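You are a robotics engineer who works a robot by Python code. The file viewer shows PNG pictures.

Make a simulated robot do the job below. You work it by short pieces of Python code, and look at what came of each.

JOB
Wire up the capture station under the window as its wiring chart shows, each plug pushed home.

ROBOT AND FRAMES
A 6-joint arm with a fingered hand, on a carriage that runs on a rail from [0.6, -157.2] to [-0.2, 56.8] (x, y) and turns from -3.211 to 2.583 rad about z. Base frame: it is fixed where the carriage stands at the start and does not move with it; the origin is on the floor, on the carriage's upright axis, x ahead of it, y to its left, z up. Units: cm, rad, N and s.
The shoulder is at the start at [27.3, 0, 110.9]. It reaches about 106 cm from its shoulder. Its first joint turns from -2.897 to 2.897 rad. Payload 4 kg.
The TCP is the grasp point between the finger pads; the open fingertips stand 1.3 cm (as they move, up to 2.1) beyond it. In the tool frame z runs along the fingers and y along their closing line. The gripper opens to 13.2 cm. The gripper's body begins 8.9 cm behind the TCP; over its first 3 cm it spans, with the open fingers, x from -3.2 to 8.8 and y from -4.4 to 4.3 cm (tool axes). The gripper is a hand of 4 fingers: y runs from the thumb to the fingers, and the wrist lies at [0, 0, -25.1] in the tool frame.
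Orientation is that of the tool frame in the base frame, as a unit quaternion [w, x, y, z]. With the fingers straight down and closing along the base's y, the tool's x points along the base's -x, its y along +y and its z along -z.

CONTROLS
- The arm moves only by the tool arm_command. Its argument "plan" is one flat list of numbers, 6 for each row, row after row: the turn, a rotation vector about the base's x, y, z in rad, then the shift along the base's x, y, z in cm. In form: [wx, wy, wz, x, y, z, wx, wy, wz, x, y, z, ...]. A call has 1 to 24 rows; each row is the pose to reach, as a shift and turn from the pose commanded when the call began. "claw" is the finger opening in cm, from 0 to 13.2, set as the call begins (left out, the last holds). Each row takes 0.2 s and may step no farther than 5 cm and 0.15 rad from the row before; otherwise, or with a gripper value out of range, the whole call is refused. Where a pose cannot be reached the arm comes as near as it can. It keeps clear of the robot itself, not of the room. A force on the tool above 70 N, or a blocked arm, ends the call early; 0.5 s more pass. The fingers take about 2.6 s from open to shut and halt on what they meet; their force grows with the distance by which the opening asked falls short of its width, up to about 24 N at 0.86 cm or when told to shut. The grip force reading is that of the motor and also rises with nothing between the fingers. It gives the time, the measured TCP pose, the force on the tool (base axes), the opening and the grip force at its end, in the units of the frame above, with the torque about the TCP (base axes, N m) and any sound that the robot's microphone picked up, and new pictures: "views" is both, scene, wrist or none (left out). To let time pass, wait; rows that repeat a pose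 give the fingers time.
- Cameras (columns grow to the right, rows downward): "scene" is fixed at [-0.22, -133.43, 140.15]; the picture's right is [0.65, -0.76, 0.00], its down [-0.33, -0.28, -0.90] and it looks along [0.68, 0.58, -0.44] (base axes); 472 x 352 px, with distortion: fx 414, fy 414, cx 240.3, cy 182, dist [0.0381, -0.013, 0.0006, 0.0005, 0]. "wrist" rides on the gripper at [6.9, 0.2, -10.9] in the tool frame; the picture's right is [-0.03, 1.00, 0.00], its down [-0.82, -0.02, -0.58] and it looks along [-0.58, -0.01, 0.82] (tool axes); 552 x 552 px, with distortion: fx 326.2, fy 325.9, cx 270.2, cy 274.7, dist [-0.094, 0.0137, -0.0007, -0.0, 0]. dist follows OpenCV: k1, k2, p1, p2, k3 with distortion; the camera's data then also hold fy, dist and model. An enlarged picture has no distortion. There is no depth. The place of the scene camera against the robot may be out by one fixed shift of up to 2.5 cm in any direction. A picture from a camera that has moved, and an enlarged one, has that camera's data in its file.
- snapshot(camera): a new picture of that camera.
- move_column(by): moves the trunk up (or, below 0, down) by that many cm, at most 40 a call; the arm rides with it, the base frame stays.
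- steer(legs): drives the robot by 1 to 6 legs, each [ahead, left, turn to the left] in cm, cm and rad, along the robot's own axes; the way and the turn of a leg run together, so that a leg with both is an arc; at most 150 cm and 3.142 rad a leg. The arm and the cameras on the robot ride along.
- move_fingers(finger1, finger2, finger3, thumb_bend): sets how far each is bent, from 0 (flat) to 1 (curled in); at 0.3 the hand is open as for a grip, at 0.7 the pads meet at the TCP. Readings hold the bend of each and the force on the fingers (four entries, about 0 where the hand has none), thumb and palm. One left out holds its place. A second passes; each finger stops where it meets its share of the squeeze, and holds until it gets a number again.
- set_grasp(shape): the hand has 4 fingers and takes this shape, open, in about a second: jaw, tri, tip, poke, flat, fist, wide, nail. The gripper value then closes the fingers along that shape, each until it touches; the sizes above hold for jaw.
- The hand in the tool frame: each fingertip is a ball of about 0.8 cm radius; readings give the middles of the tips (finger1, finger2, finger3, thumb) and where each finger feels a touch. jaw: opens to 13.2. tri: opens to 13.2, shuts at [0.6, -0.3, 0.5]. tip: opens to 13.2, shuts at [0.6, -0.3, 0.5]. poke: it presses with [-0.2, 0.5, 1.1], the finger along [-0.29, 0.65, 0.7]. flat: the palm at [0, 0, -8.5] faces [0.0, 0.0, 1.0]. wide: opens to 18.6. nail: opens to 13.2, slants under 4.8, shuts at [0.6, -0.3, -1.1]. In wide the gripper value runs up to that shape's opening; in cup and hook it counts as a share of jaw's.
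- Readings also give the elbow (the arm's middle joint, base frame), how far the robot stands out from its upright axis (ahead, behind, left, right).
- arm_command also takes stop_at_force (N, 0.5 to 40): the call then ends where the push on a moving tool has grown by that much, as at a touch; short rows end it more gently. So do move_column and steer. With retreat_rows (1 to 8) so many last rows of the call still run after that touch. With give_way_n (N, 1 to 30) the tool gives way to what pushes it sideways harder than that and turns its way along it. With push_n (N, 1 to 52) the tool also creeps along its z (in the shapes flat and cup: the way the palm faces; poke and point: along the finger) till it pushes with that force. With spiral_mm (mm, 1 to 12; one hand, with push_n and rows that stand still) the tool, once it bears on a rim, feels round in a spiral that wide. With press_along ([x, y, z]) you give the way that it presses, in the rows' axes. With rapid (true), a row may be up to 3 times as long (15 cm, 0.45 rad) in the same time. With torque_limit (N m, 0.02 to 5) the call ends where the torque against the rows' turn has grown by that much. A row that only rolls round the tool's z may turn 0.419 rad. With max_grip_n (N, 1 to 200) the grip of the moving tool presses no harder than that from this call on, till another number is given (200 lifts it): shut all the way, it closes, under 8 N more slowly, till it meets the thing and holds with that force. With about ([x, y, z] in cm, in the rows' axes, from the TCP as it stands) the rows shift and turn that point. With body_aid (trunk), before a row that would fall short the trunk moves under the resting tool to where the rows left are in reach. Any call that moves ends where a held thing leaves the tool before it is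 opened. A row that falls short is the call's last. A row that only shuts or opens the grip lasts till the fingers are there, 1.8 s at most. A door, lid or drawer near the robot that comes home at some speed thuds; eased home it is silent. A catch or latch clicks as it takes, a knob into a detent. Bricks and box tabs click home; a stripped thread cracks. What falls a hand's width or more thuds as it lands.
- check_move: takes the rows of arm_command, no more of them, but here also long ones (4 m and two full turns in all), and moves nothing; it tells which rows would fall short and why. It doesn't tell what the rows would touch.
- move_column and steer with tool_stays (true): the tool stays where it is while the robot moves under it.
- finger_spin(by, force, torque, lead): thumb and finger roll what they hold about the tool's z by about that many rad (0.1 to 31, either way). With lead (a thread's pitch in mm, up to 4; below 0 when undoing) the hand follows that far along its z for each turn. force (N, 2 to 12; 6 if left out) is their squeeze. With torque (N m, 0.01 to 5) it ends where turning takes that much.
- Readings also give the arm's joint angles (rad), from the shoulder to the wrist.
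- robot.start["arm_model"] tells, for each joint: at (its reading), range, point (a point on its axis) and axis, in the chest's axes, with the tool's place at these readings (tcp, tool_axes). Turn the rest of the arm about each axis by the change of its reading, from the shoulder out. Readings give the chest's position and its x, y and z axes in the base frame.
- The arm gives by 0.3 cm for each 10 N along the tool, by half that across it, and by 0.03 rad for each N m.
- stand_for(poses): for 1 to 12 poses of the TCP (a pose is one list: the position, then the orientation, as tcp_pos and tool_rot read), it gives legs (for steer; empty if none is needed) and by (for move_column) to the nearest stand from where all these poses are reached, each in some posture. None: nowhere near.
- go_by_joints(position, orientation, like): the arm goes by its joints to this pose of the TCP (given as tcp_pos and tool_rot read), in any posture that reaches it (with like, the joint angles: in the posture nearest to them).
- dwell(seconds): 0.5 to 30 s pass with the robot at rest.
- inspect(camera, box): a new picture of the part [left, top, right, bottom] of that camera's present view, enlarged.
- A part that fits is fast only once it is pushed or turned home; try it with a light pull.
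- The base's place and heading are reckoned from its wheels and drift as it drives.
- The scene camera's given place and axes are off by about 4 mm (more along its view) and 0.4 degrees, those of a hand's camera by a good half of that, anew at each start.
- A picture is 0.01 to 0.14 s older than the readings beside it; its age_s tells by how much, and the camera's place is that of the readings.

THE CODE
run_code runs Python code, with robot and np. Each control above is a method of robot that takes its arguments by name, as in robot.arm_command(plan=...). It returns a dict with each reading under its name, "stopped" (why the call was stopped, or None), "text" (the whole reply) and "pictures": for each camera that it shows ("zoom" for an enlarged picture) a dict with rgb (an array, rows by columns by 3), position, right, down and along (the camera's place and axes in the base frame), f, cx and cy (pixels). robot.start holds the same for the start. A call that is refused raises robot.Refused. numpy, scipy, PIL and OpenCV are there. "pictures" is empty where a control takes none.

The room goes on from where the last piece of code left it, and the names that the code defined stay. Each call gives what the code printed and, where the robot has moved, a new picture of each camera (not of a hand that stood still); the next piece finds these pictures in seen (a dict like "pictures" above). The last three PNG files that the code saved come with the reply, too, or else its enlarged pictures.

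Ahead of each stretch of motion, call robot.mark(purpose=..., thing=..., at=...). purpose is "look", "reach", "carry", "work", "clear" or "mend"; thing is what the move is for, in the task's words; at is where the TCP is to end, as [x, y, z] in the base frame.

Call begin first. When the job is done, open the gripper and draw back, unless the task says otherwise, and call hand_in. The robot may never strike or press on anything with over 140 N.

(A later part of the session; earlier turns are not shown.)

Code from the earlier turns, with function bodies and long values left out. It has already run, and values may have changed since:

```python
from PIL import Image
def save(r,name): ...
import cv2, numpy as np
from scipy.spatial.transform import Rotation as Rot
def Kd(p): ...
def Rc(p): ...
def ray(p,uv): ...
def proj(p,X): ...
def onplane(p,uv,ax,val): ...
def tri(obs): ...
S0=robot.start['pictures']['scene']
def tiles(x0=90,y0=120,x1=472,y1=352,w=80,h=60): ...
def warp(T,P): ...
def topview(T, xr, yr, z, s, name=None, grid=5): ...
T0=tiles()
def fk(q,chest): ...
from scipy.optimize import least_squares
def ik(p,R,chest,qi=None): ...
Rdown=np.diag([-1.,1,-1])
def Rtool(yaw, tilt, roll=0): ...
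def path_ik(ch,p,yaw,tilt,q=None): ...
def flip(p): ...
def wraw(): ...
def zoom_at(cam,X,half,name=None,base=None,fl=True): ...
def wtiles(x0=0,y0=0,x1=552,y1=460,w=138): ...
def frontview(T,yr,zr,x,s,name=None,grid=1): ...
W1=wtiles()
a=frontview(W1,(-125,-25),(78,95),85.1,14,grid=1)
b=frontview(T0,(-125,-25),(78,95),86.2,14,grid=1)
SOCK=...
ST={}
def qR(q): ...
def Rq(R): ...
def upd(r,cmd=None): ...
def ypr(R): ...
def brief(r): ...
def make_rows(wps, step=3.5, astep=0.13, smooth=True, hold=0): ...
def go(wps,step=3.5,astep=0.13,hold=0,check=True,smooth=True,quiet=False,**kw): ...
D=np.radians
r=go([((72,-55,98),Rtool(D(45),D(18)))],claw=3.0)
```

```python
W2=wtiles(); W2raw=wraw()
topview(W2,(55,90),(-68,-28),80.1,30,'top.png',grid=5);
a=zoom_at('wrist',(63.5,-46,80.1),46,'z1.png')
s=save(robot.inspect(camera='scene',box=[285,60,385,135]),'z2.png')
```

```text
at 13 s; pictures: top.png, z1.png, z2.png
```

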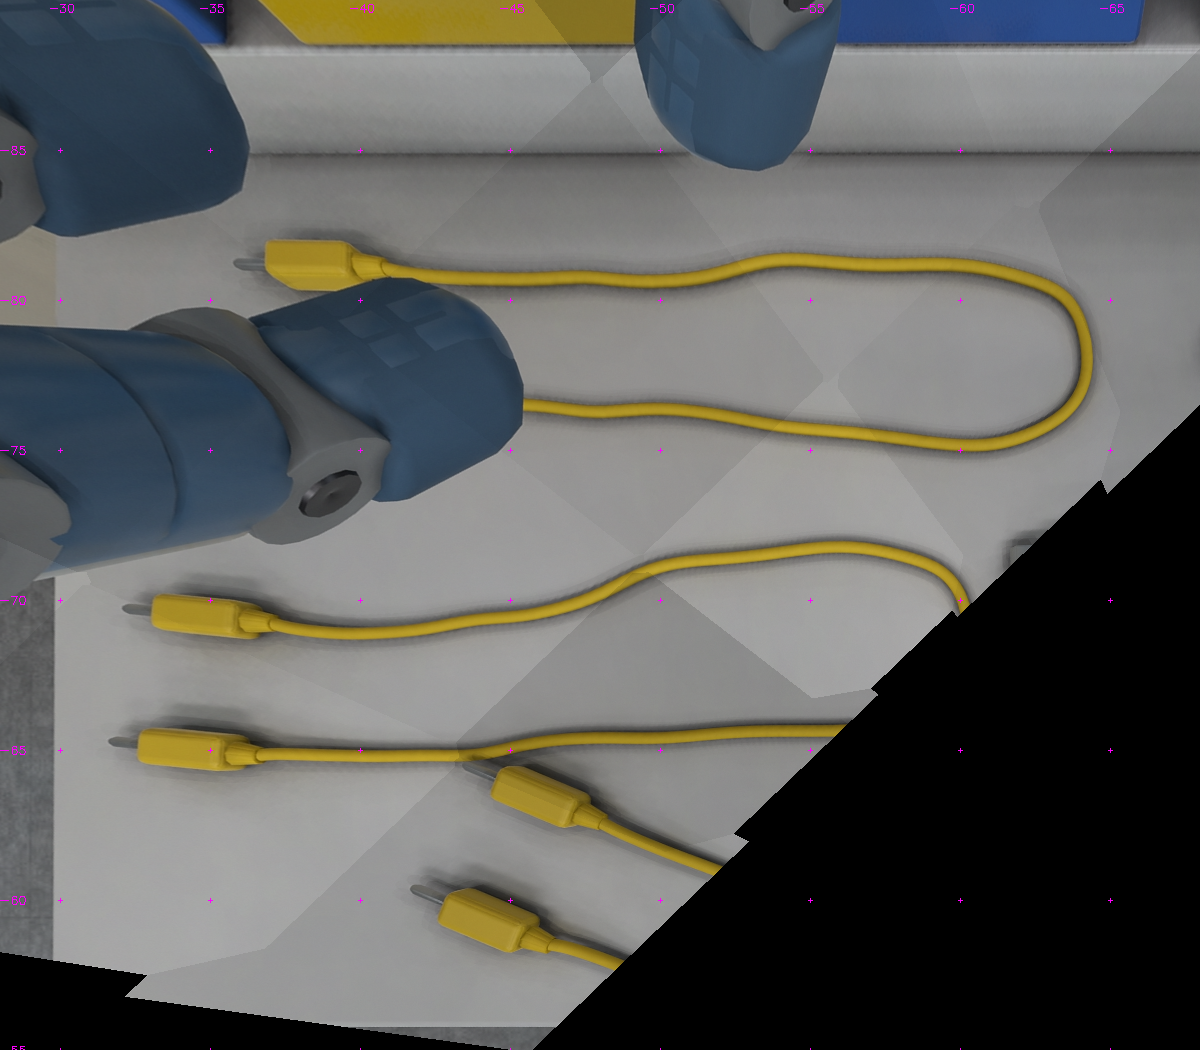

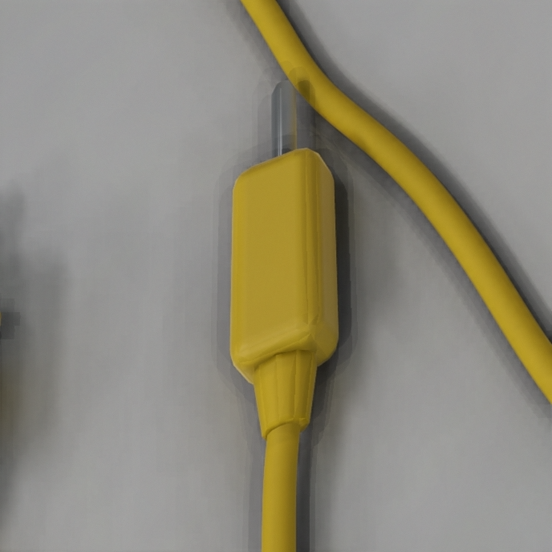

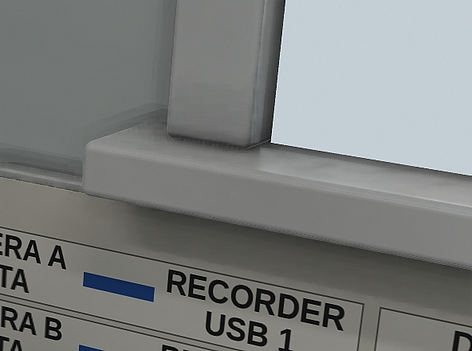

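```python
W1raw=None
def best_tile(T,X):
    sc=[]
    for p in T:
        u,v=proj(p,X); h,w=p['rgb'].shape[:2]; sc.append(min(u,w-u,v,h-v))
    return T[int(np.argmax(sc))]
def dark_center(p,X,rad=0.55,dbg=None):
    # centre of the dark hole near X on a front face; returns pixel in p
    s=80; im=frontview([p],(X[1]-rad,X[1]+rad),(X[2]-rad,X[2]+rad),X[0],s,grid=0)
    g=cv2.GaussianBlur(im.max(2).astype(float),(0,0),1.5)
    th=(g.min()+np.median(g))/2
    n,l,st,c=cv2.connectedComponentsWithStats((g<th).astype(np.uint8))
    k=1+np.argmax(st[1:,4]); u,v=c[k]
    if dbg is not None: cv2.drawMarker(im,(int(u),int(v)),(255,0,0),0,8,1); dbg.append(im)
    Xn=np.array([X[0],X[1]+rad-u/s,X[2]+rad-v/s]); return proj(p,Xn),Xn,st[k,2:4]/s
dbg=[]
for nm in ('B_SYNC',):
    X=np.array([85.1,SOCK[nm],85.65]); obs=[]
    for T in (W1,W2):
        p=best_tile(T,X); uv,Xn,sz=dark_center(p,X,0.9,dbg); obs.append((p,uv)); print(nm,Xn,sz)
    print(tri(obs))
for nm in ('B_DATA','OUT2','OUT1','A_SYNC'):
    X=np.array([85.1,SOCK[nm],85.65]); p=best_tile(W2,X); uv,Xn,sz=dark_center(p,X,0.9,dbg); print(nm,Xn,sz)
frontview(W2,(-70,-28),(78,95),85.1,28,'front.png');
Image.fromarray(np.hstack([d[:143,:143] for d in dbg])).save('dbg.png')
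w1r=dict(robot.start['pictures']['wrist']); 
for k in ('position','right','down','along'): w1r[k]=W1[0][k]
Xw,res=tri([(w1r,(305,389)),(S0,(307,151))]); print('chart',Xw,res)
Xb=onplane(s,(165,118),0,Xw[0]+0.3); print('sill back',Xb,'front',onplane(s,(87,143),2,Xb[2]), 'front low',onplane(s,(84,188),1,Xb[1]))
```

```text
B_SYNC [ 85.1  -62.82  85.71] [0.44 0.41]
B_SYNC [ 85.1  -63.    85.93] [0.47 0.45]
(array([ 84.82, -63.01,  86.13]), [0.05, 0.05])
B_DATA [ 85.1  -58.79  85.92] [1.31 0.57]
OUT2 [ 85.1 -47.9  85.9] [0.49 0.47]
OUT1 [ 85.1  -43.7   85.89] [0.49 0.46]
A_SYNC [ 85.1  -36.19  85.46] [1.8  1.34]
chart [ 93.7  -77.35  96.78] [0.48, 0.48]
sill back [ 94.   -79.74 115.76] front [ 86.39 -79.6  115.76] front low [ 86.16 -79.74 113.45]
at 13 s; pictures: front.png, dbg.png
```

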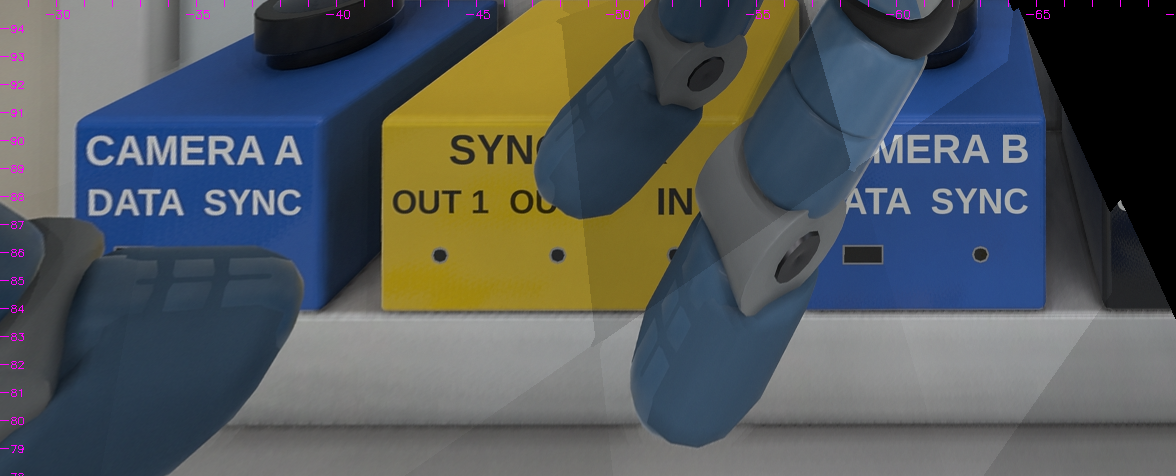

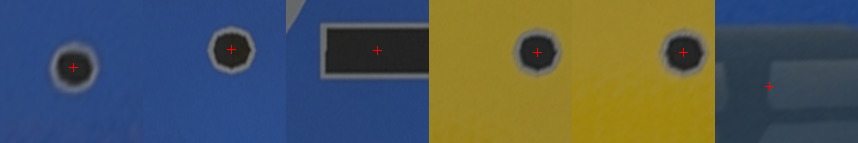

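```python
r=robot.move_fingers(finger1=0.15,thumb_bend=0.9,finger2=0.76,finger3=0.56)
print(r['text'])
s=zoom_at('scene',(70,-57,110),45,'z1.png')
```

```text
time_s: 14.3
tcp_pos: [72.11, -55.24, 97.99]
tool_rot: [0.143, -0.38, 0.912, 0.058]
ft_force: [-0.3, -0.8, -0.3]
mean force: [-0.25, 0.43, -0.12]
ft_torque: [0.01, 0.02, 0.02]
gripper_width: 3.98
gripper_force: 0.0
shape: fingers
bend: [0.32, 0.76, 0.56, 0.97]
finger forces: [0.1, 0.0, 0.1, 0.1, 0.0, 0.1]
fingertips: [[1.78, 7.07, 0.37], [-1.89, -0.24, -0.3], [-1.79, -3.06, 0.52], [1.77, 2.07, -1.92]]
joint angles: [-0.475, -0.033, 0.0, 1.681, 0.094, 1.197, -1.894]
elbow: [33.55, -78.18, 120.67]
trunk travel left (down, up): [-9.5, 53.3]
robot x, y, heading: [0.3, -79.84, 0.014]
stands out: [77.7, 30.0, 159.7, 100.5]
chest position: [30.82, -79.4, 78.19]
chest axes: [[0.9999, 0.0124, 0.0], [-0.0124, 0.9999, 0.0], [0.0, 0.0, 1.0]]
at 14 s; pictures: scene, wrist, z1.png
```

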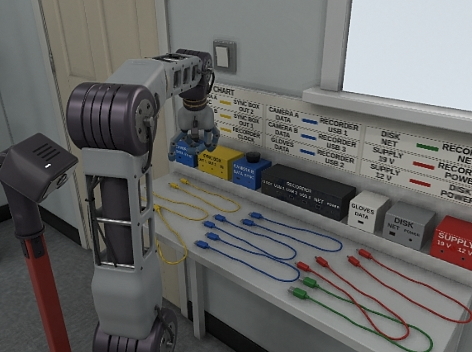

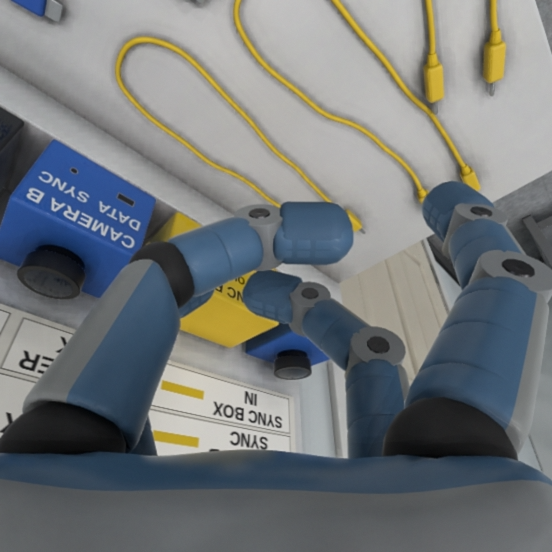

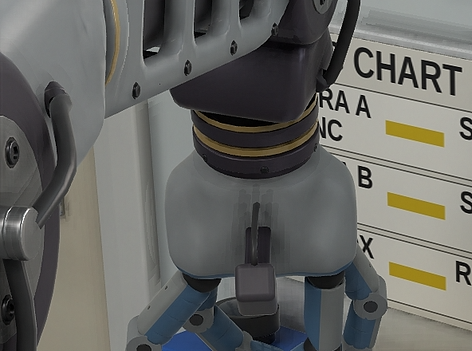

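```python
G=np.array([-1.8,0,0.4])
def pose(pinch,yaw,tilt,roll=0,g=None):
    R=Rtool(D(yaw),D(tilt),D(roll)); return (np.array(pinch,float)-R@(G if g is None else np.array(g)),R)
robot.mark(purpose='reach',thing='front plug of the rear yellow cable',at=[76.6,-40.5,80.0])
r=robot.set_grasp(shape='nail'); upd(r)
r=go([pose((75.5,-42,90),86,15)],step=2.0,astep=0.06,claw=1.2)
print(r['text'])
```

```text
t 18.1 stop None tcp [75.14, -43.45, 89.85] yaw/tilt/roll [85.84 15.28  0.07] F [-0.3, -0.5, -0.1] T [-0.02, -0.01, -0.02] w 1.27 gf 0.0 q [-0.578, 0.269, 0.0, 1.511, 0.223, 1.206, -2.541]
   ["joints allow a turn about the tool's z of: [5.411, -0.349]"]
time_s: 18.1
tcp_pos: [75.14, -43.45, 89.85]
tool_rot: [0.097, -0.675, 0.726, 0.091]
ft_force: [-0.3, -0.5, -0.1]
ft_torque: [-0.02, -0.01, -0.02]
gripper_width: 1.27
gripper_force: 0.0
shape: nail
bend: [0.74, 0.73, 0.74, 0.55]
finger forces: [0.0, 0.0, 0.0, 0.0, 0.0, 0.0]
fingertips: [[1.76, 1.14, -1.34], [-1.77, 1.02, -1.22], [-1.76, -1.16, -1.29], [1.79, -1.58, -1.21]]
joint angles: [-0.578, 0.269, 0.0, 1.511, 0.223, 1.206, -2.541]
elbow: [43.64, -71.05, 118.05]
joints allow a turn about the tool's z of: [5.411, -0.349]
trunk travel left (down, up): [-9.5, 53.3]
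robot x, y, heading: [0.3, -79.84, 0.014]
stands out: [82.0, 30.0, 159.7, 100.5]
chest position: [30.82, -79.4, 78.19]
chest axes: [[0.9999, 0.0124, 0.0], [-0.0124, 0.9999, 0.0], [0.0, 0.0, 1.0]]
at 18 s; pictures: scene, wrist
```

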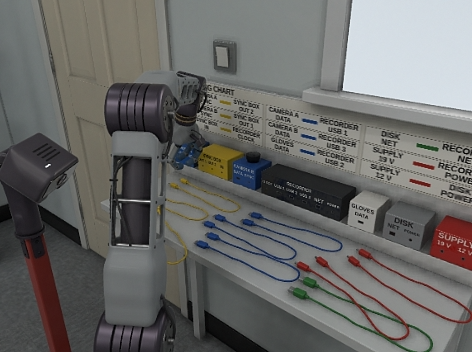

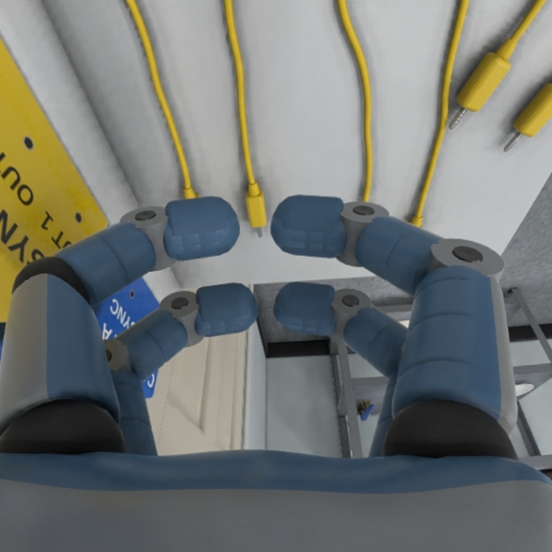

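```python
r=robot.move_fingers(finger2=0.635,finger3=0.635); upd(r,(ST['cp'],ST['cR']))
print(r['text'])
W3=wtiles(); W3raw=wraw()
topview(W3,(60,88),(-52,-30),80.3,36,'top.png',grid=1);
```

```text
time_s: 19.4
tcp_pos: [75.17, -43.48, 89.84]
tool_rot: [0.097, -0.675, 0.726, 0.091]
ft_force: [-0.5, -0.7, 0.4]
mean force: [-0.01, -0.01, -0.09]
ft_torque: [-0.01, 0.03, -0.04]
gripper_width: 1.31
gripper_force: 0.0
shape: fingers
bend: [0.72, 0.69, 0.69, 0.56]
finger forces: [0.0, 0.1, 0.0, 0.0, 0.0, 0.1]
fingertips: [[1.84, 1.36, -1.03], [-1.77, 1.22, -0.02], [-1.77, -1.33, -0.02], [1.73, -1.39, -1.16]]
joint angles: [-0.576, 0.269, 0.0, 1.511, 0.223, 1.204, -2.541]
elbow: [43.64, -71.05, 118.05]
trunk travel left (down, up): [-9.5, 53.3]
robot x, y, heading: [0.3, -79.84, 0.014]
stands out: [81.9, 30.0, 159.7, 100.5]
chest position: [30.82, -79.4, 78.19]
chest axes: [[0.9999, 0.0124, 0.0], [-0.0124, 0.9999, 0.0], [0.0, 0.0, 1.0]]
at 19 s; pictures: scene, wrist, top.png
```

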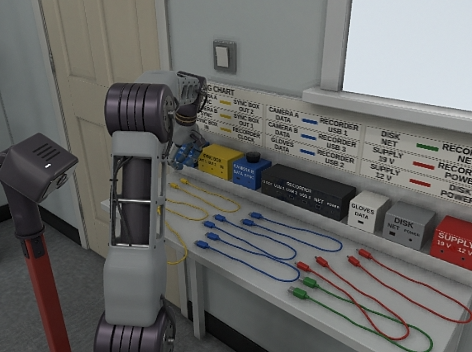

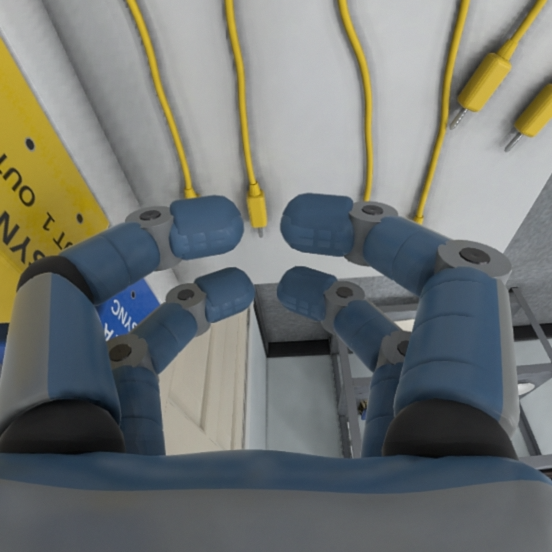

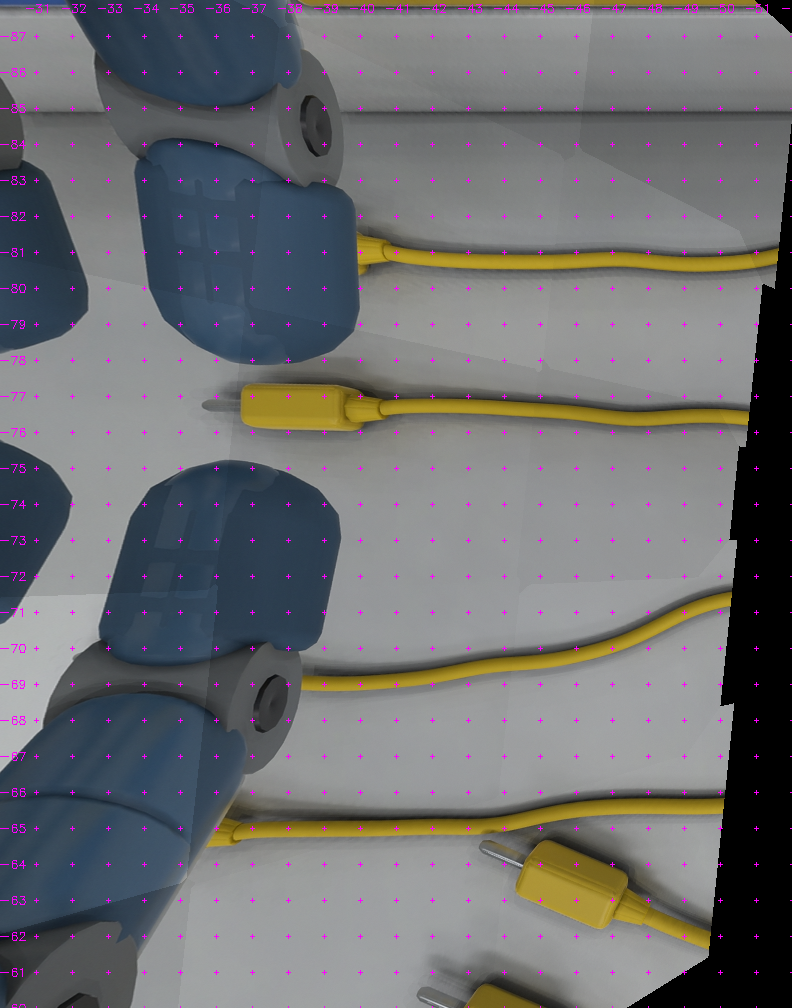

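```python
r=robot.snapshot(camera='wrist'); print(r['text'][:700]); 
a=zoom_at('wrist',(63.5,-46,80.1),55,'z1.png')
X=np.array([63.5,-46,80.1])
b=flip(best_tile(W2,X)); Image.fromarray(b['rgb']).save('z2.png')
c=zoom_at('wrist',(76.7,-38.2,80.1),46,'z3.png')
```

```text
taken
at 19 s; pictures: z1.png, z2.png, z3.png
```

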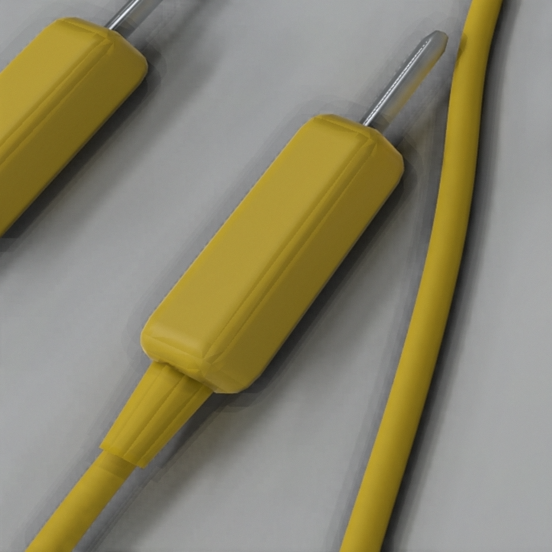

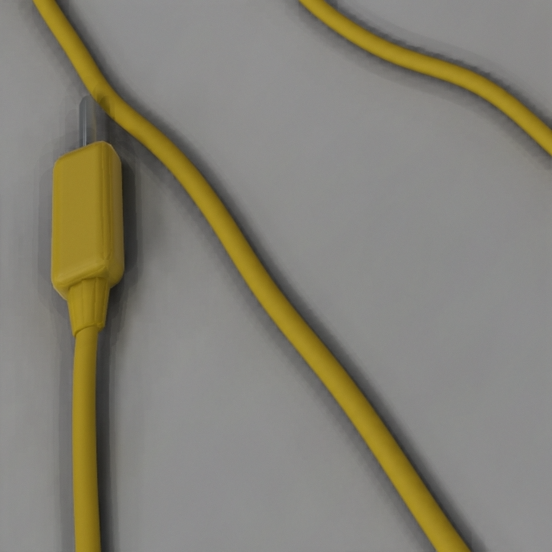

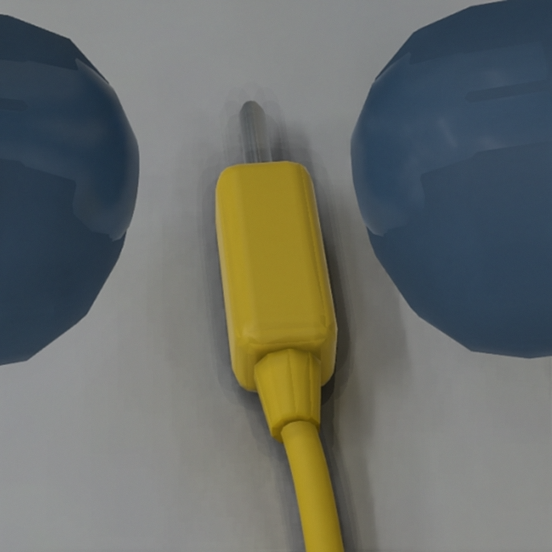

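```python
tip,r1=tri([(a,(441,34)),(b,(86,97))]); rear,r2=tri([(a,(122,460)),(b,(88,330))])
print(tip,r1,rear,r2,np.linalg.norm(tip-rear))
# sockets seen in this view
for nm in ('OUT1','OUT2'):
    print(nm,proj(W3raw,(85,SOCK[nm]-0.45,86)))
o1=zoom_at('wrist',(85,-43.7,86),46,'z1.png'); o2=zoom_at('wrist',(85,-47.9,86),46,'z2.png')
dbg=[]
for nm,y,o in (('OUT1',-43.7,o1),('OUT2',-47.9,o2)):
    X=np.array([85.0,y,85.95]); obs=[]
    for p in (best_tile(W2,X),o):
        uv,Xn,sz=dark_center(p,X,0.9,dbg); obs.append((p,uv)); print(nm,Xn,sz)
    print(tri(obs))
Image.fromarray(np.hstack([d[:143,:143] for d in dbg])).save('dbg.png')
```

```text
[ 64.51 -43.35  80.13] [0.09, 0.09] [ 62.57 -47.98  80.1 ] [0.08, 0.08] 5.021381030393443
OUT1 [ 79.67 216.21]
OUT2 [ 28.55 139.41]
OUT1 [ 85.   -43.79  85.99] [0.49 0.46]
OUT1 [ 85.   -43.59  86.09] [0.49 0.49]
(array([ 86.3 , -42.51,  84.62]), [0.06, 0.06])
OUT2 [ 85.   -47.97  86.  ] [0.49 0.47]
OUT2 [ 85.   -47.73  86.09] [0.49 0.47]
(array([ 85.99, -47.25,  84.97]), [0.03, 0.03])
at 19 s; pictures: z1.png, z2.png, dbg.png
```

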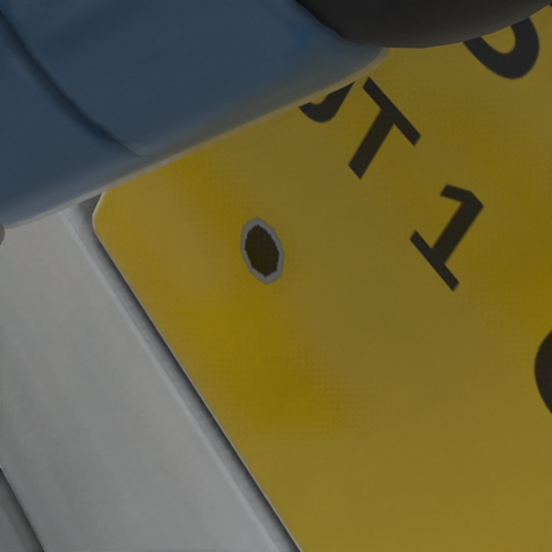

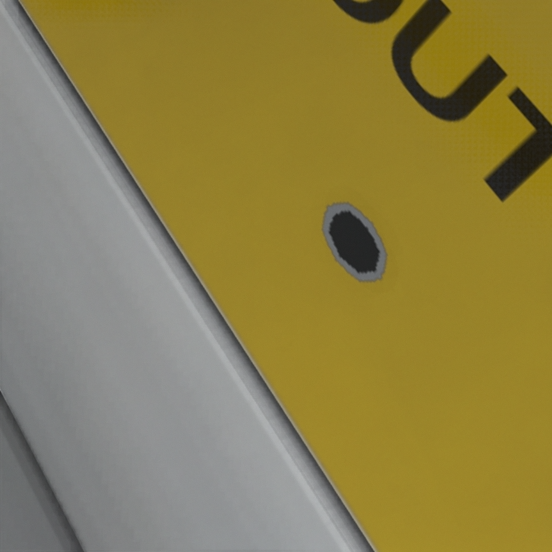

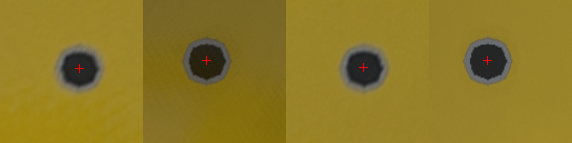

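```python
def fing(**kw):
    r=robot.move_fingers(**kw); upd(r,(ST['cp'],ST['cR']))
    print('t',r['time_s'],'bend',r['bend'],'tips',r['fingertips'],'ff',r['finger forces'],'gf',r['gripper_force'],'F',r.get('mean force',r['ft_force']),'stop',r['stopped']); return r
r=fing(finger2=0.6,finger3=0.6)
w=wraw()
im=cv2.resize(w['rgb'],None,fx=2,fy=2,interpolation=cv2.INTER_CUBIC)
for t in r['fingertips']:
    X=ST['p']+ST['R']@np.array(t); u,v=proj(w,X); d=(X-w['position'])@w['along']
    cv2.circle(im,(int(2*u+.5),int(2*v+.5)),int(2*0.8*w['f']/d),(255,0,0),1)
Image.fromarray(im[300:750,200:900]).save('z1.png')
```

```text
t 20.4 bend [0.72, 0.61, 0.6, 0.56] tips [[1.84, 1.36, -1.03], [-1.76, 2.43, 0.52], [-1.83, -2.38, 0.6], [1.73, -1.39, -1.16]] ff [0.0, 0.0, 0.0, 0.1, 0.0, 0.0] gf 0.1 F [-0.16, -0.11, 0.2] stop None
at 20 s; pictures: scene, wrist, z1.png
```

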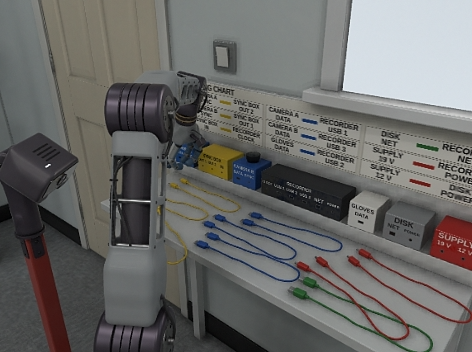

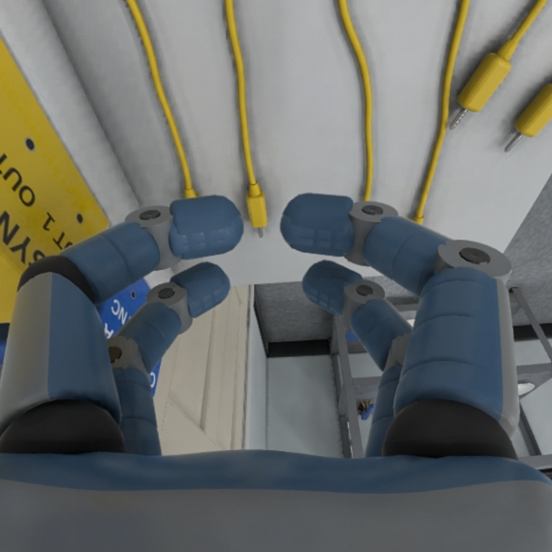

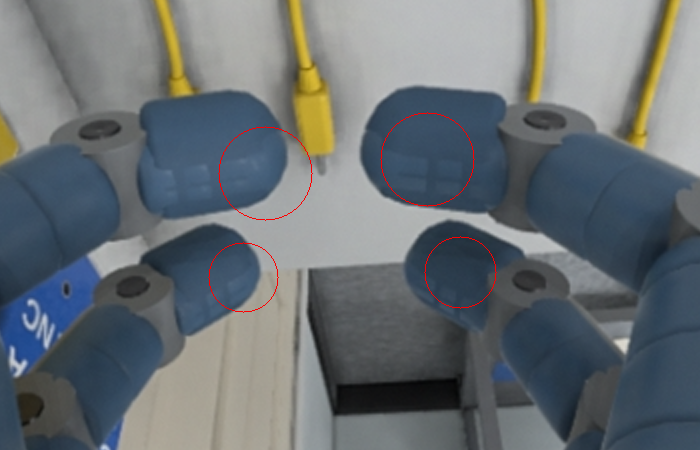

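```python
def crop_top(T,c,z,half=1.5,s=80):
    im=topview(T,(c[0]-half,c[0]+half),(c[1]-half,c[1]+half),z,s,grid=0)[:int(2*half*s),:int(2*half*s)].copy()
    return im
feat={'y3r_tip':(64.5,-43.4),'y3r_rear':(62.6,-48),'y3f_tip':(60.4,-41.8),'y1r_rear':(81.05,-40.7),'y2f_tip':(65.3,-31.7)}
rows=[]
for T in (W1,W2,W3):
    rows.append(np.hstack([crop_top(T,c,80.1) for c in feat.values()]))
Image.fromarray(np.vstack(rows)).save('z1.png')
f1=zoom_at('wrist',ST['p']+ST['R']@np.array([-1.8,0,0.55]),92,'z2.png',fl=False)
```

```text
at 20 s; pictures: z1.png, z2.png
```

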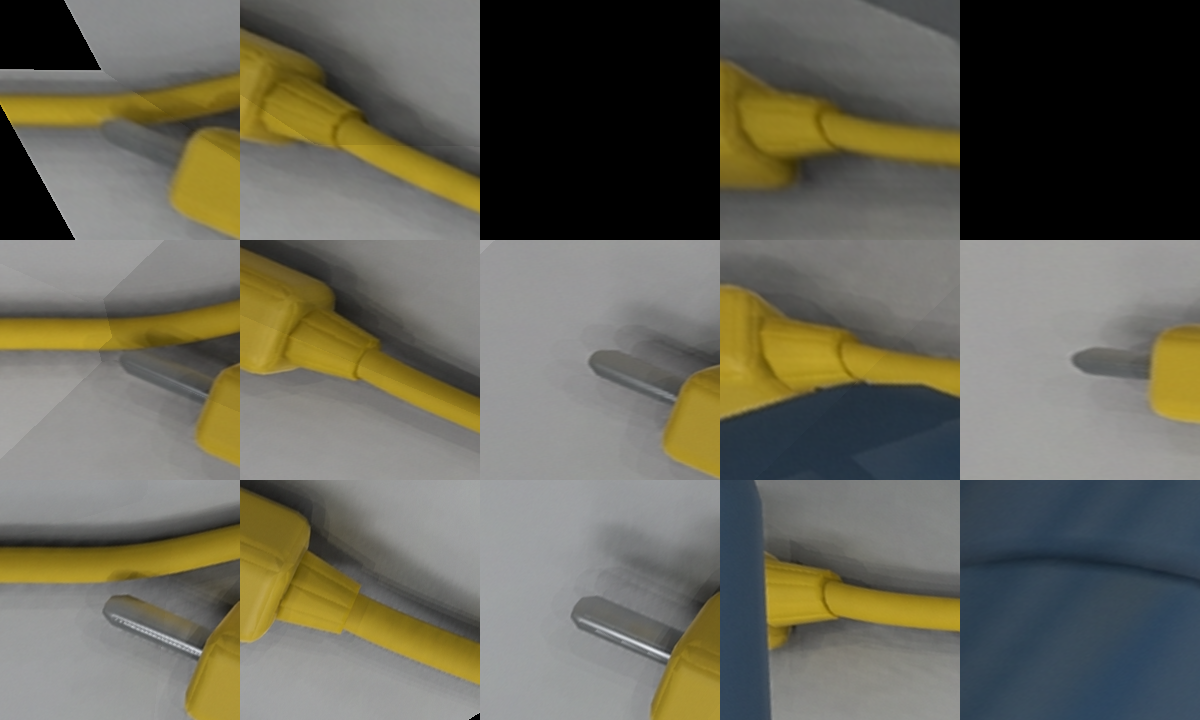

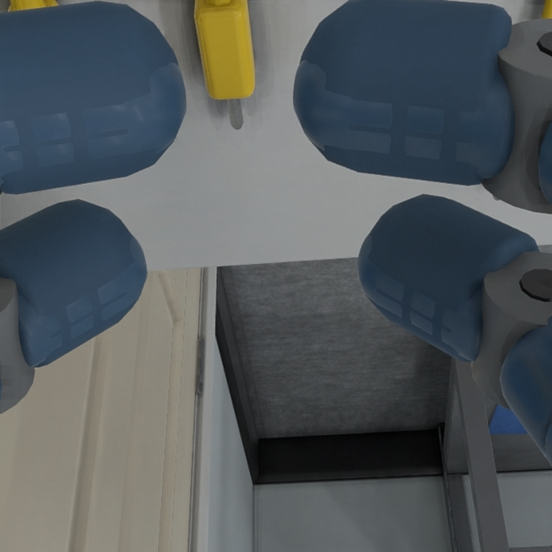

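```python
def camdir(p,X): # direction in the nominal camera frame
    c=Rc(p)@(np.array(X,float)-p['position']); return c/np.linalg.norm(c)
def crop_pt(c,uv,z=80.1): return np.array([c[0]+1.5-uv[1]/80,c[1]+1.5-uv[0]/80,z])
V={1:W1[0],2:W2[0],3:W3[0]}
OBS=[] # (feature, camera position, camera axes, direction)
def addobs(f,p,X): OBS.append((f,np.array(p['position']),Rc(p),camdir(p,X)))
for f,d in {'y3r_tip':{1:(105,124),2:(125,119),3:(109,122)},'y3r_rear':{1:(108,128),2:(128,122),3:(112,133)},'y3f_tip':{2:(112,119),3:(96,129)},'y1r_rear':{1:(108,127),2:(128,121),3:(113,119)}}.items():
    for k,uv in d.items(): addobs(f,V[k],crop_pt(feat[f],uv))
for f,k,X in (('B_SYNC',1,(85.1,-62.82,85.71)),('B_SYNC',2,(85.1,-63,85.93)),('OUT1',2,(85,-43.79,85.99)),('OUT1',3,(85,-43.59,86.09)),('OUT2',2,(85,-47.97,86.0)),('OUT2',3,(85,-47.73,86.09))): addobs(f,V[k],X)
FO=[]
for uv,t in (((240,97),(1.785,-0.015,-1.095)),((253,261),(-1.795,0.025,0.56))):
    o,v=ray(f1,uv); FO.append((Rc(f1)@(ST['p']+ST['R']@np.array(t)-o),Rc(f1)@v))
def bundle(verbose=True):
    names=sorted({o[0] for o in OBS}); socks=[n for n in names if n in SOCK]; oth=[n for n in names if n not in SOCK]
    x0=np.r_[np.zeros(6),85,86,80.1,[SOCK[n] for n in socks],np.array([feat[n] for n in oth]).ravel()]
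    def pts(x):
        P={n:np.array([x[6],x[9+i],x[7]]) for i,n in enumerate(socks)}
        for i,n in enumerate(oth): P[n]=np.r_[x[9+len(socks)+2*i:9+len(socks)+2*i+2],x[8]]
        return P
    def f(x):
        dR=Rot.from_rotvec(x[3:6]).as_matrix(); P=pts(x); res=[x[:3]/0.3,x[3:6]/0.006]
        for n,o,Rm,d in OBS:
            c=Rm@(P[n]-o)-x[:3]; dd=dR@d; res.append(np.cross(c,dd)/(0.03+0.001*np.linalg.norm(c)))
        for c,d in FO: res.append(np.cross(c-x[:3],dR@d)/0.06)
        return np.concatenate(res)
    s=least_squares(f,x0); sd=np.sqrt(np.diag(np.linalg.inv(s.jac.T@s.jac)))
    if verbose:
        print('t',s.x[:3],'r mrad',s.x[3:6]*1e3,'plane x, sock z, axis z',s.x[6:9],'cost',s.cost); print('sd',sd[:3],sd[3:6]*1e3,sd[6:9]); print(pts(s.x)); print(s.fun[6:].reshape(-1,3).T)
    return s.x,pts(s.x)
xb,Pb=bundle()
```

```text
t [ 0.45  0.18 -0.28] r mrad [-2.01 -3.66 -5.62] plane x, sock z, axis z [84.72 86.41 80.7 ] cost 6.672598931494537
sd [0.05 0.06 0.13] [3.04 2.38 2.5 ] [0.16 0.23 0.1 ]
{'B_SYNC': array([ 84.72, -62.79,  86.41]), 'OUT1': array([ 84.72, -43.58,  86.41]), 'OUT2': array([ 84.72, -47.75,  86.41]), 'y1r_rear': array([ 80.64, -40.8 ,  80.7 ]), 'y3f_tip': array([ 60.23, -41.8 ,  80.7 ]), 'y3r_rear': array([ 62.36, -48.07,  80.7 ]), 'y3r_tip': array([ 64.3, -43.5,  80.7])}
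[[-0.21  0.83 -0.31 -0.49  0.62 -0.42  0.38 -0.38 -0.1   0.44 -0.22 -0.59 -0.48  0.74 -0.25  0.5  -0.27  0.78 -0.05]
 [ 0.35  0.05 -0.32  0.27 -0.35  0.2  -0.19 -0.09  0.34 -0.32  0.06  0.46 -0.62 -0.35  0.53 -0.51  0.54  0.38 -0.19]
 [ 0.36 -0.41  0.03  0.56 -0.58  0.5  -0.39  0.25  0.12 -0.09 -0.04  0.21 -0.51  0.02 -0.06  0.04  0.01  0.08  0.  ]]
at 20 s; pictures: none, as the robot has not moved
```

```python
CAL={'t':xb[:3].copy(),'r':xb[3:6].copy()}
def fix(p):
    q=dict(p); Rm=Rc(p); dR=Rot.from_rotvec(CAL['r']).as_matrix()
    q['position']=np.array(p['position'])+Rm.T@CAL['t']; M=dR.T@Rm
    q['right'],q['down'],q['along']=M; q['nom']=p; return q
def wr(): return fix(wraw())
def wz(X,half=46,base=None):
    b=base or wr(); u,v=proj(b,X); u=np.clip(u,half,552-half); v=np.clip(v,half,552-half)
    return flip(fix(robot.inspect(camera='wrist',box=[int(u-half),int(v-half),int(u+half),int(v+half)])['pictures']['zoom']))
DIM={'y':dict(L=2.8,W=1.2,H=1.2,rr=0.25,Lp=1.35,pw=0.36,ph=0.36,round=True,Lr=0.9)}
sph=np.array([[np.cos(a)*np.cos(b),np.sin(a)*np.cos(b),np.sin(b)] for a in np.linspace(0,2*np.pi,17)[:-1] for b in np.linspace(-np.pi/2,np.pi/2,9)])
def body_pts(d):
    c=np.array([[x,y,z] for x in (-d['L']+d['rr'],-d['rr']) for y in (-d['W']/2+d['rr'],d['W']/2-d['rr']) for z in (-d['H']/2+d['rr'],d['H']/2-d['rr'])])
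    return (c[:,None]+sph[None]*d['rr']).reshape(-1,3)
ang=np.linspace(0,2*np.pi,25)[:-1]
def ring(x,r): return np.c_[np.full(24,x),r*np.cos(ang),r*np.sin(ang)]
def relief_pts(d,k=1): return np.vstack([ring(-d['L'],d.get('r1',0.43)*k),ring(-d['L']-d['Lr'],d.get('r2',0.3)*k)])
def pin_pts(d):
    if d['round']: return np.vstack([ring(0,d['pw']/2),ring(d['Lp']-0.1,d['pw']/2),ring(d['Lp'],d['pw']/2-0.08)])
    return np.array([[x,y,z] for x in (0,d['Lp']) for y in (-d['pw']/2,d['pw']/2) for z in (-d['ph']/2,d['ph']/2)])
def pj(p,X):
    c=(X-p['position'])@Rc(p).T; return np.c_[p['f']*c[:,0]/c[:,2]+p['cx'],p['f']*c[:,1]/c[:,2]+p['cy']]
def hull(uv): return uv[cv2.convexHull(uv.astype(np.float32),returnPoints=False)[:,0]]
def cmask(rgb,col):
    h=cv2.cvtColor(cv2.GaussianBlur(rgb,(0,0),1),cv2.COLOR_RGB2HSV).astype(int); H,S,Vv=h[...,0],h[...,1],h[...,2]
    if col=='y': return (H>15)&(H<35)&(S>125)
    if col=='r': return ((H<8)|(H>172))&(S>110)
    if col=='g': return (H>50)&(H<80)&(S>80)
    if col=='b': return (H>=107)&(H<120)&(S>130)
def fmask(rgb):
    h=cv2.cvtColor(cv2.GaussianBlur(rgb,(0,0),1),cv2.COLOR_RGB2HSV).astype(int); return (h[...,0]>95)&(h[...,0]<108)&(h[...,1]>60)
def Rplug(yaw,pitch=0,roll=0): return Rot.from_euler('ZYX',[yaw,-pitch,roll],degrees=True).as_matrix()
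def draw(p,d,o,R,im=None,col=(255,0,255)):
    im=p['rgb'].copy() if im is None else im
    for P in (body_pts(d),relief_pts(d),pin_pts(d)):
        cv2.polylines(im,[np.round(hull(pj(p,P@R.T+o))*16).astype(np.int32)],True,col,1,cv2.LINE_AA,4)
    return im
def edgepts(p,col,d,o,R,tol):
    m=cmask(p['rgb'],col).astype(np.uint8); m=cv2.morphologyEx(m,cv2.MORPH_CLOSE,np.ones((3,3)))
    cs=cv2.findContours(m,cv2.RETR_LIST,cv2.CHAIN_APPROX_NONE)[0]
    E=np.vstack([c[:,0] for c in cs if len(c)>30]).astype(float)[::2]
    fm=cv2.dilate(cv2.morphologyEx(fmask(p['rgb']).astype(np.uint8),cv2.MORPH_OPEN,np.ones((7,7))),np.ones((13,13)))
    h,w=m.shape; E=E[(E[:,0]>1)&(E[:,1]>1)&(E[:,0]<w-2)&(E[:,1]<h-2)]
    E=E[fm[E[:,1].astype(int),E[:,0].astype(int)]==0]
    sc=p['f']/((o-p['position'])@p['along'])
    return E[np.abs(sil(p,d,o,R,E))<tol*sc],sc
def sdpoly(Hh,E):
    A=Hh; B=np.roll(Hh,-1,0); AB=B-A; t=np.clip(((E[:,None]-A)*AB).sum(2)/np.maximum((AB**2).sum(1),1e-9),0,1)
    dist=np.linalg.norm(E[:,None]-A-t[...,None]*AB,axis=2).min(1)
    cr=AB[:,0]*(E[:,None,1]-A[:,1])-AB[:,1]*(E[:,None,0]-A[:,0]); ins=(cr>=0).all(1)|(cr<=0).all(1)
    return np.where(ins,-dist,dist)
def sil(p,d,o,R,E):
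    return np.minimum(sdpoly(hull(pj(p,body_pts(d)@R.T+o)),E),sdpoly(hull(pj(p,relief_pts(d)@R.T+o)),E))
def fit(views,col,x0,model,prior=None,tols=(0.45,0.2,0.08),extra=None):
    x=np.array(x0,float)
    for tol in tols:
        Es=[]
        for p in views:
            d,o,R=model(x); E,sc=edgepts(p,col,d,o,R,tol)
            rear=pj(p,np.array([[-d['L']-d['Lr']*0.75,0,0],[0,0,0]])@R.T+o); ax=rear[1]-rear[0]
            E=E[(E-rear[0])@ax>0]; Es.append((E,sc))
        def f(x):
            d,o,R=model(x); res=[sil(p,d,o,R,E)/sc/0.1 for p,(E,sc) in zip(views,Es)]
            res=[np.sign(q)*np.sqrt(2*(tol*3)**2*(np.sqrt(1+(q/(tol*3))**2)-1)) for q in res]
            if prior is not None: res.append((x-np.array(x0))/np.array(prior))
            if extra is not None: res.append(extra(x))
            return np.concatenate(res)
        s=least_squares(f,x,diff_step=None,x_scale='jac',max_nfev=25); x=s.x
    return x,[len(E) for E,_ in Es],float(np.sqrt(np.mean(s.fun**2))*0.1)
X=np.array([63.3,-46,80.7])
va=flip(fix(best_tile(W2,X))); vb=wz(X,60); vc=flip(fix(best_tile(W1,X)))
def m1(x):
    d=dict(DIM['y']); d.update(L=x[4],W=x[5],H=x[6],rr=x[7],r1=x[8],r2=x[9]); return d,x[:3],Rplug(x[3])
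x,n,e=fit([va,vb],'y',[63.8,-44.7,80.7,67,2.8,1.2,1.2,0.25,0.43,0.3],m1); print(x,n,e)
Image.fromarray(np.hstack([draw(p,*m1(x)) for p in (va,vb)])).save('z1.png')
```

```text
[ 63.82 -44.79  80.8   67.18   2.73   1.15   1.16   0.26   0.38   0.25] [163, 339] 0.017697577809754134
at 20 s; pictures: z1.png
```

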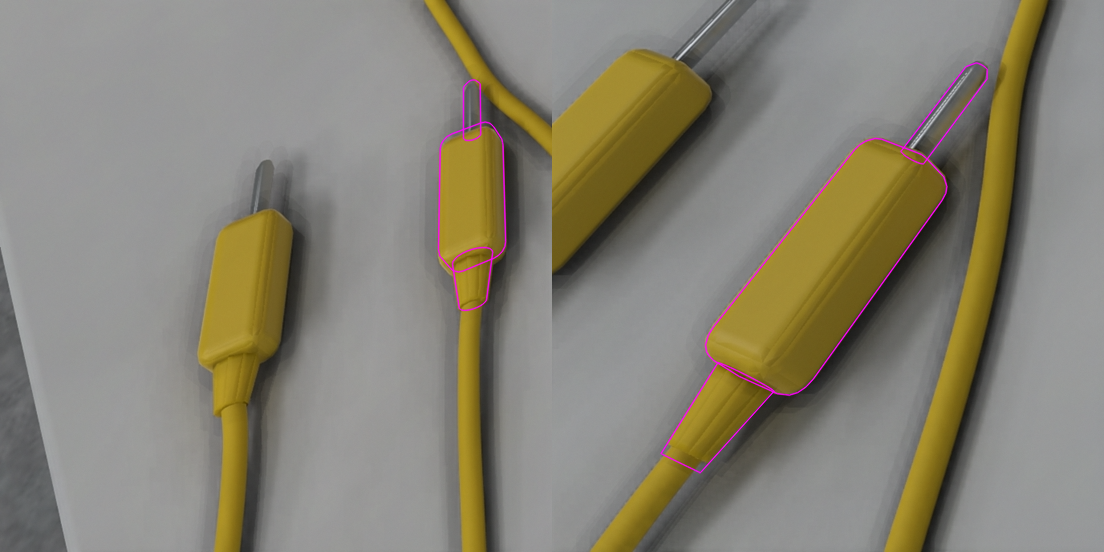

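```python
DIM['y'].update(L=2.75,W=1.16,H=1.16,rr=0.26,r1=0.38,r2=0.25,Lr=0.82,Lp=1.37,pw=0.35,ph=0.35)
ZT=80.1
def fit_table(col,xy,yaw,half=50,name='z1.png',z=None,tols=(0.6,0.3,0.1)):
    d=DIM[col]; z=ZT+d['H']/2 if z is None else z
    o=np.r_[xy,z]; p=wz(o+Rplug(yaw)@[-1.2,0,0],half)
    m=lambda x:(d,np.r_[x[:2],z],Rplug(x[2]))
    x,n,e=fit([p],col,[xy[0],xy[1],yaw],m,tols=tols)
    if name: Image.fromarray(draw(p,*m(x))).save(name)
    print('plug front',x[:2],'z',round(z,2),'yaw',round(x[2],1),n,round(e,3)); return np.r_[x[:2],z],x[2]
o,yw=fit_table('y',(76.3,-37),90)
G=np.array([-1.8,0,0.5]); BACK=1.65
def gpoint(o,yw,h,back=None): 
    q=o+Rplug(yw)@[-(back or BACK),0,0]; q[2]=ZT+h; return q
r=fing(finger2=0.622,finger3=0.622)
r=go([pose(gpoint(o,yw,3.3),yw,15)],step=2.5)
o2,yw2=fit_table('y',o[:2],yw,60,'z2.png')
```

```text
plug front [ 76.38 -37.13] z 80.68 yaw 88.7 [266] 0.017
t 21.3 bend [0.72, 0.62, 0.62, 0.93] tips [[1.84, 1.36, -1.03], [-1.78, 2.12, 0.53], [-1.87, -2.12, 0.54], [1.73, -1.39, -1.16]] ff [0.0, 0.0, 0.0, 0.0, 0.1, 0.0] gf 0.0 F [0.27, 0.02, 0.19] stop None
t 22.5 stop None tcp [76.04, -40.38, 83.38] yaw/tilt/roll [88.45 15.29  0.04] F [0.6, 0.0, -0.6] T [0.05, -0.01, -0.02] w 1.32 gf 0.0 q [-0.611, 0.36, 0.0, 1.553, 0.241, 1.077, -2.59]
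   ["joints allow a turn about the tool's z of: [5.585, -0.349]"]
plug front [ 76.31 -37.22] z 80.68 yaw 88.9 [298] 0.014
at 22 s; pictures: scene, wrist, z1.png, z2.png
```

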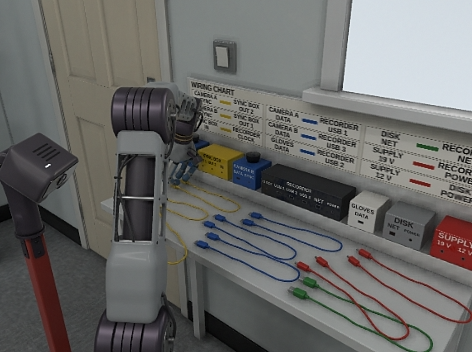

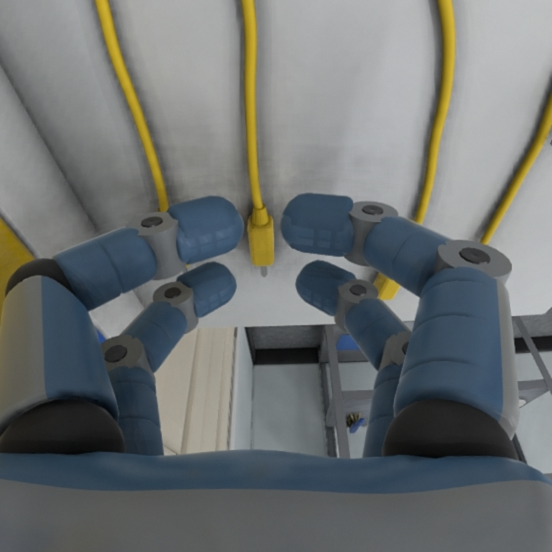

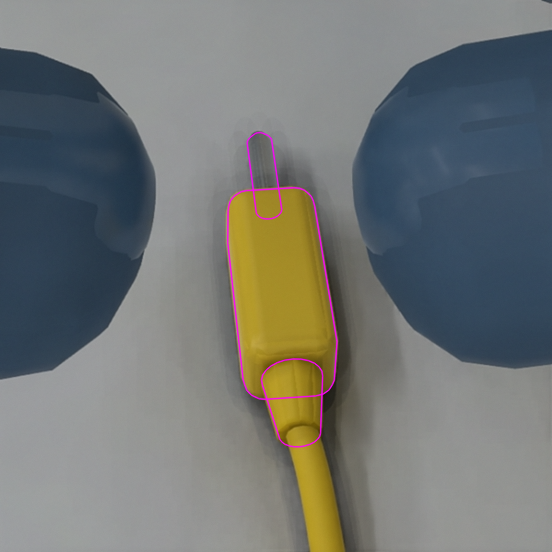

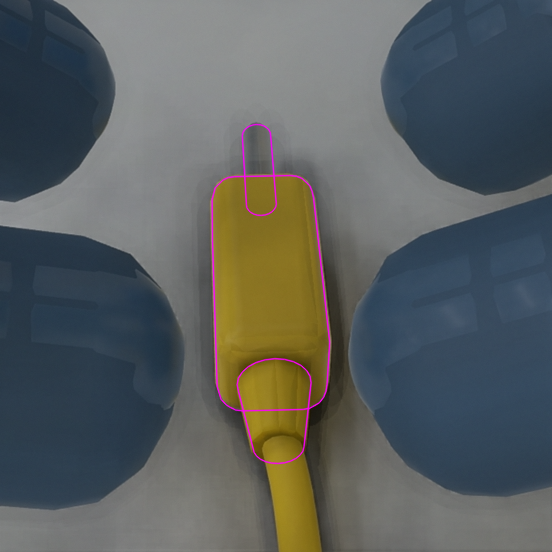

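```python
def sync(): upd(ST['r'])
def pinch_now(): 
    t=np.array(ST['r']['fingertips']); return ST['p']+ST['R']@((t[1]+t[2])/2)
sync()
r=go([pose(gpoint(o2,yw2,0.1),yw2,15)],step=0.4,stop_at_force=2.5); sync()
print(r['text']); print('pinch',pinch_now())
o3,yw3=fit_table('y',o2[:2],yw2,70,'z2.png')
```

```text
t 24.5 stop stopped in row 8: the force on the tool changed by as much as was asked; the commanded pose now lies on the row's line, as far along as the tool got tcp [76.43, -40.75, 81.06] yaw/tilt/roll [88.93 15.45 -0.02] F [-0.2, -0.7, 3.7] T [0.07, 0.02, -0.01] w 1.31 gf 1.3 q [-0.602, 0.375, 0.0, 1.593, 0.253, 1.026, -2.625]
   ['touch: [-, [-1.43, 2.05, 1.54], [-1.37, -2.11, 1.51], -]', "joints allow a turn about the tool's z of: [5.585, -0.349]", "stopped in row 8: the force on the tool changed by as much as was asked; the commanded pose now lies on the row's line, as far along as the tool got"]
time_s: 24.5
tcp_pos: [76.43, -40.75, 81.06]
tool_rot: [0.096, -0.694, 0.707, 0.094]
ft_force: [-0.2, -0.7, 3.7]
ft_torque: [0.07, 0.02, -0.01]
gripper_width: 1.31
gripper_force: 1.3
shape: fingers
bend: [0.72, 0.62, 0.62, 0.97]
finger forces: [0.0, 2.0, 1.5, 0.0, 0.0, 0.0]
fingertips: [[1.84, 1.36, -1.03], [-1.83, 2.07, 0.63], [-1.83, -2.06, 0.52], [1.73, -1.39, -1.16]]
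touch: [-, [-1.43, 2.05, 1.54], [-1.37, -2.11, 1.51], -]
joint angles: [-0.602, 0.375, 0.0, 1.593, 0.253, 1.026, -2.625]
elbow: [46.73, -68.3, 116.01]
joints allow a turn about the tool's z of: [5.585, -0.349]
trunk travel left (down, up): [-9.8, 53.1]
robot x, y, heading: [0.3, -79.84, 0.014]
stands out: [83.5, 30.0, 159.7, 100.5]
chest position: [30.82, -79.4, 78.19]
chest axes: [[0.9999, 0.0123, 0.0001], [-0.0123, 0.9999, 0.0001], [-0.0001, -0.0001, 1.0]]
stopped in row 8: the force on the tool changed by as much as was asked; the commanded pose now lies on the row's line, as far along as the tool got
pinch [ 76.46 -38.83  80.99]
plug front [ 76.22 -37.2 ] z 80.68 yaw 89.2 [249] 0.015
at 25 s; pictures: scene, wrist, z2.png
```

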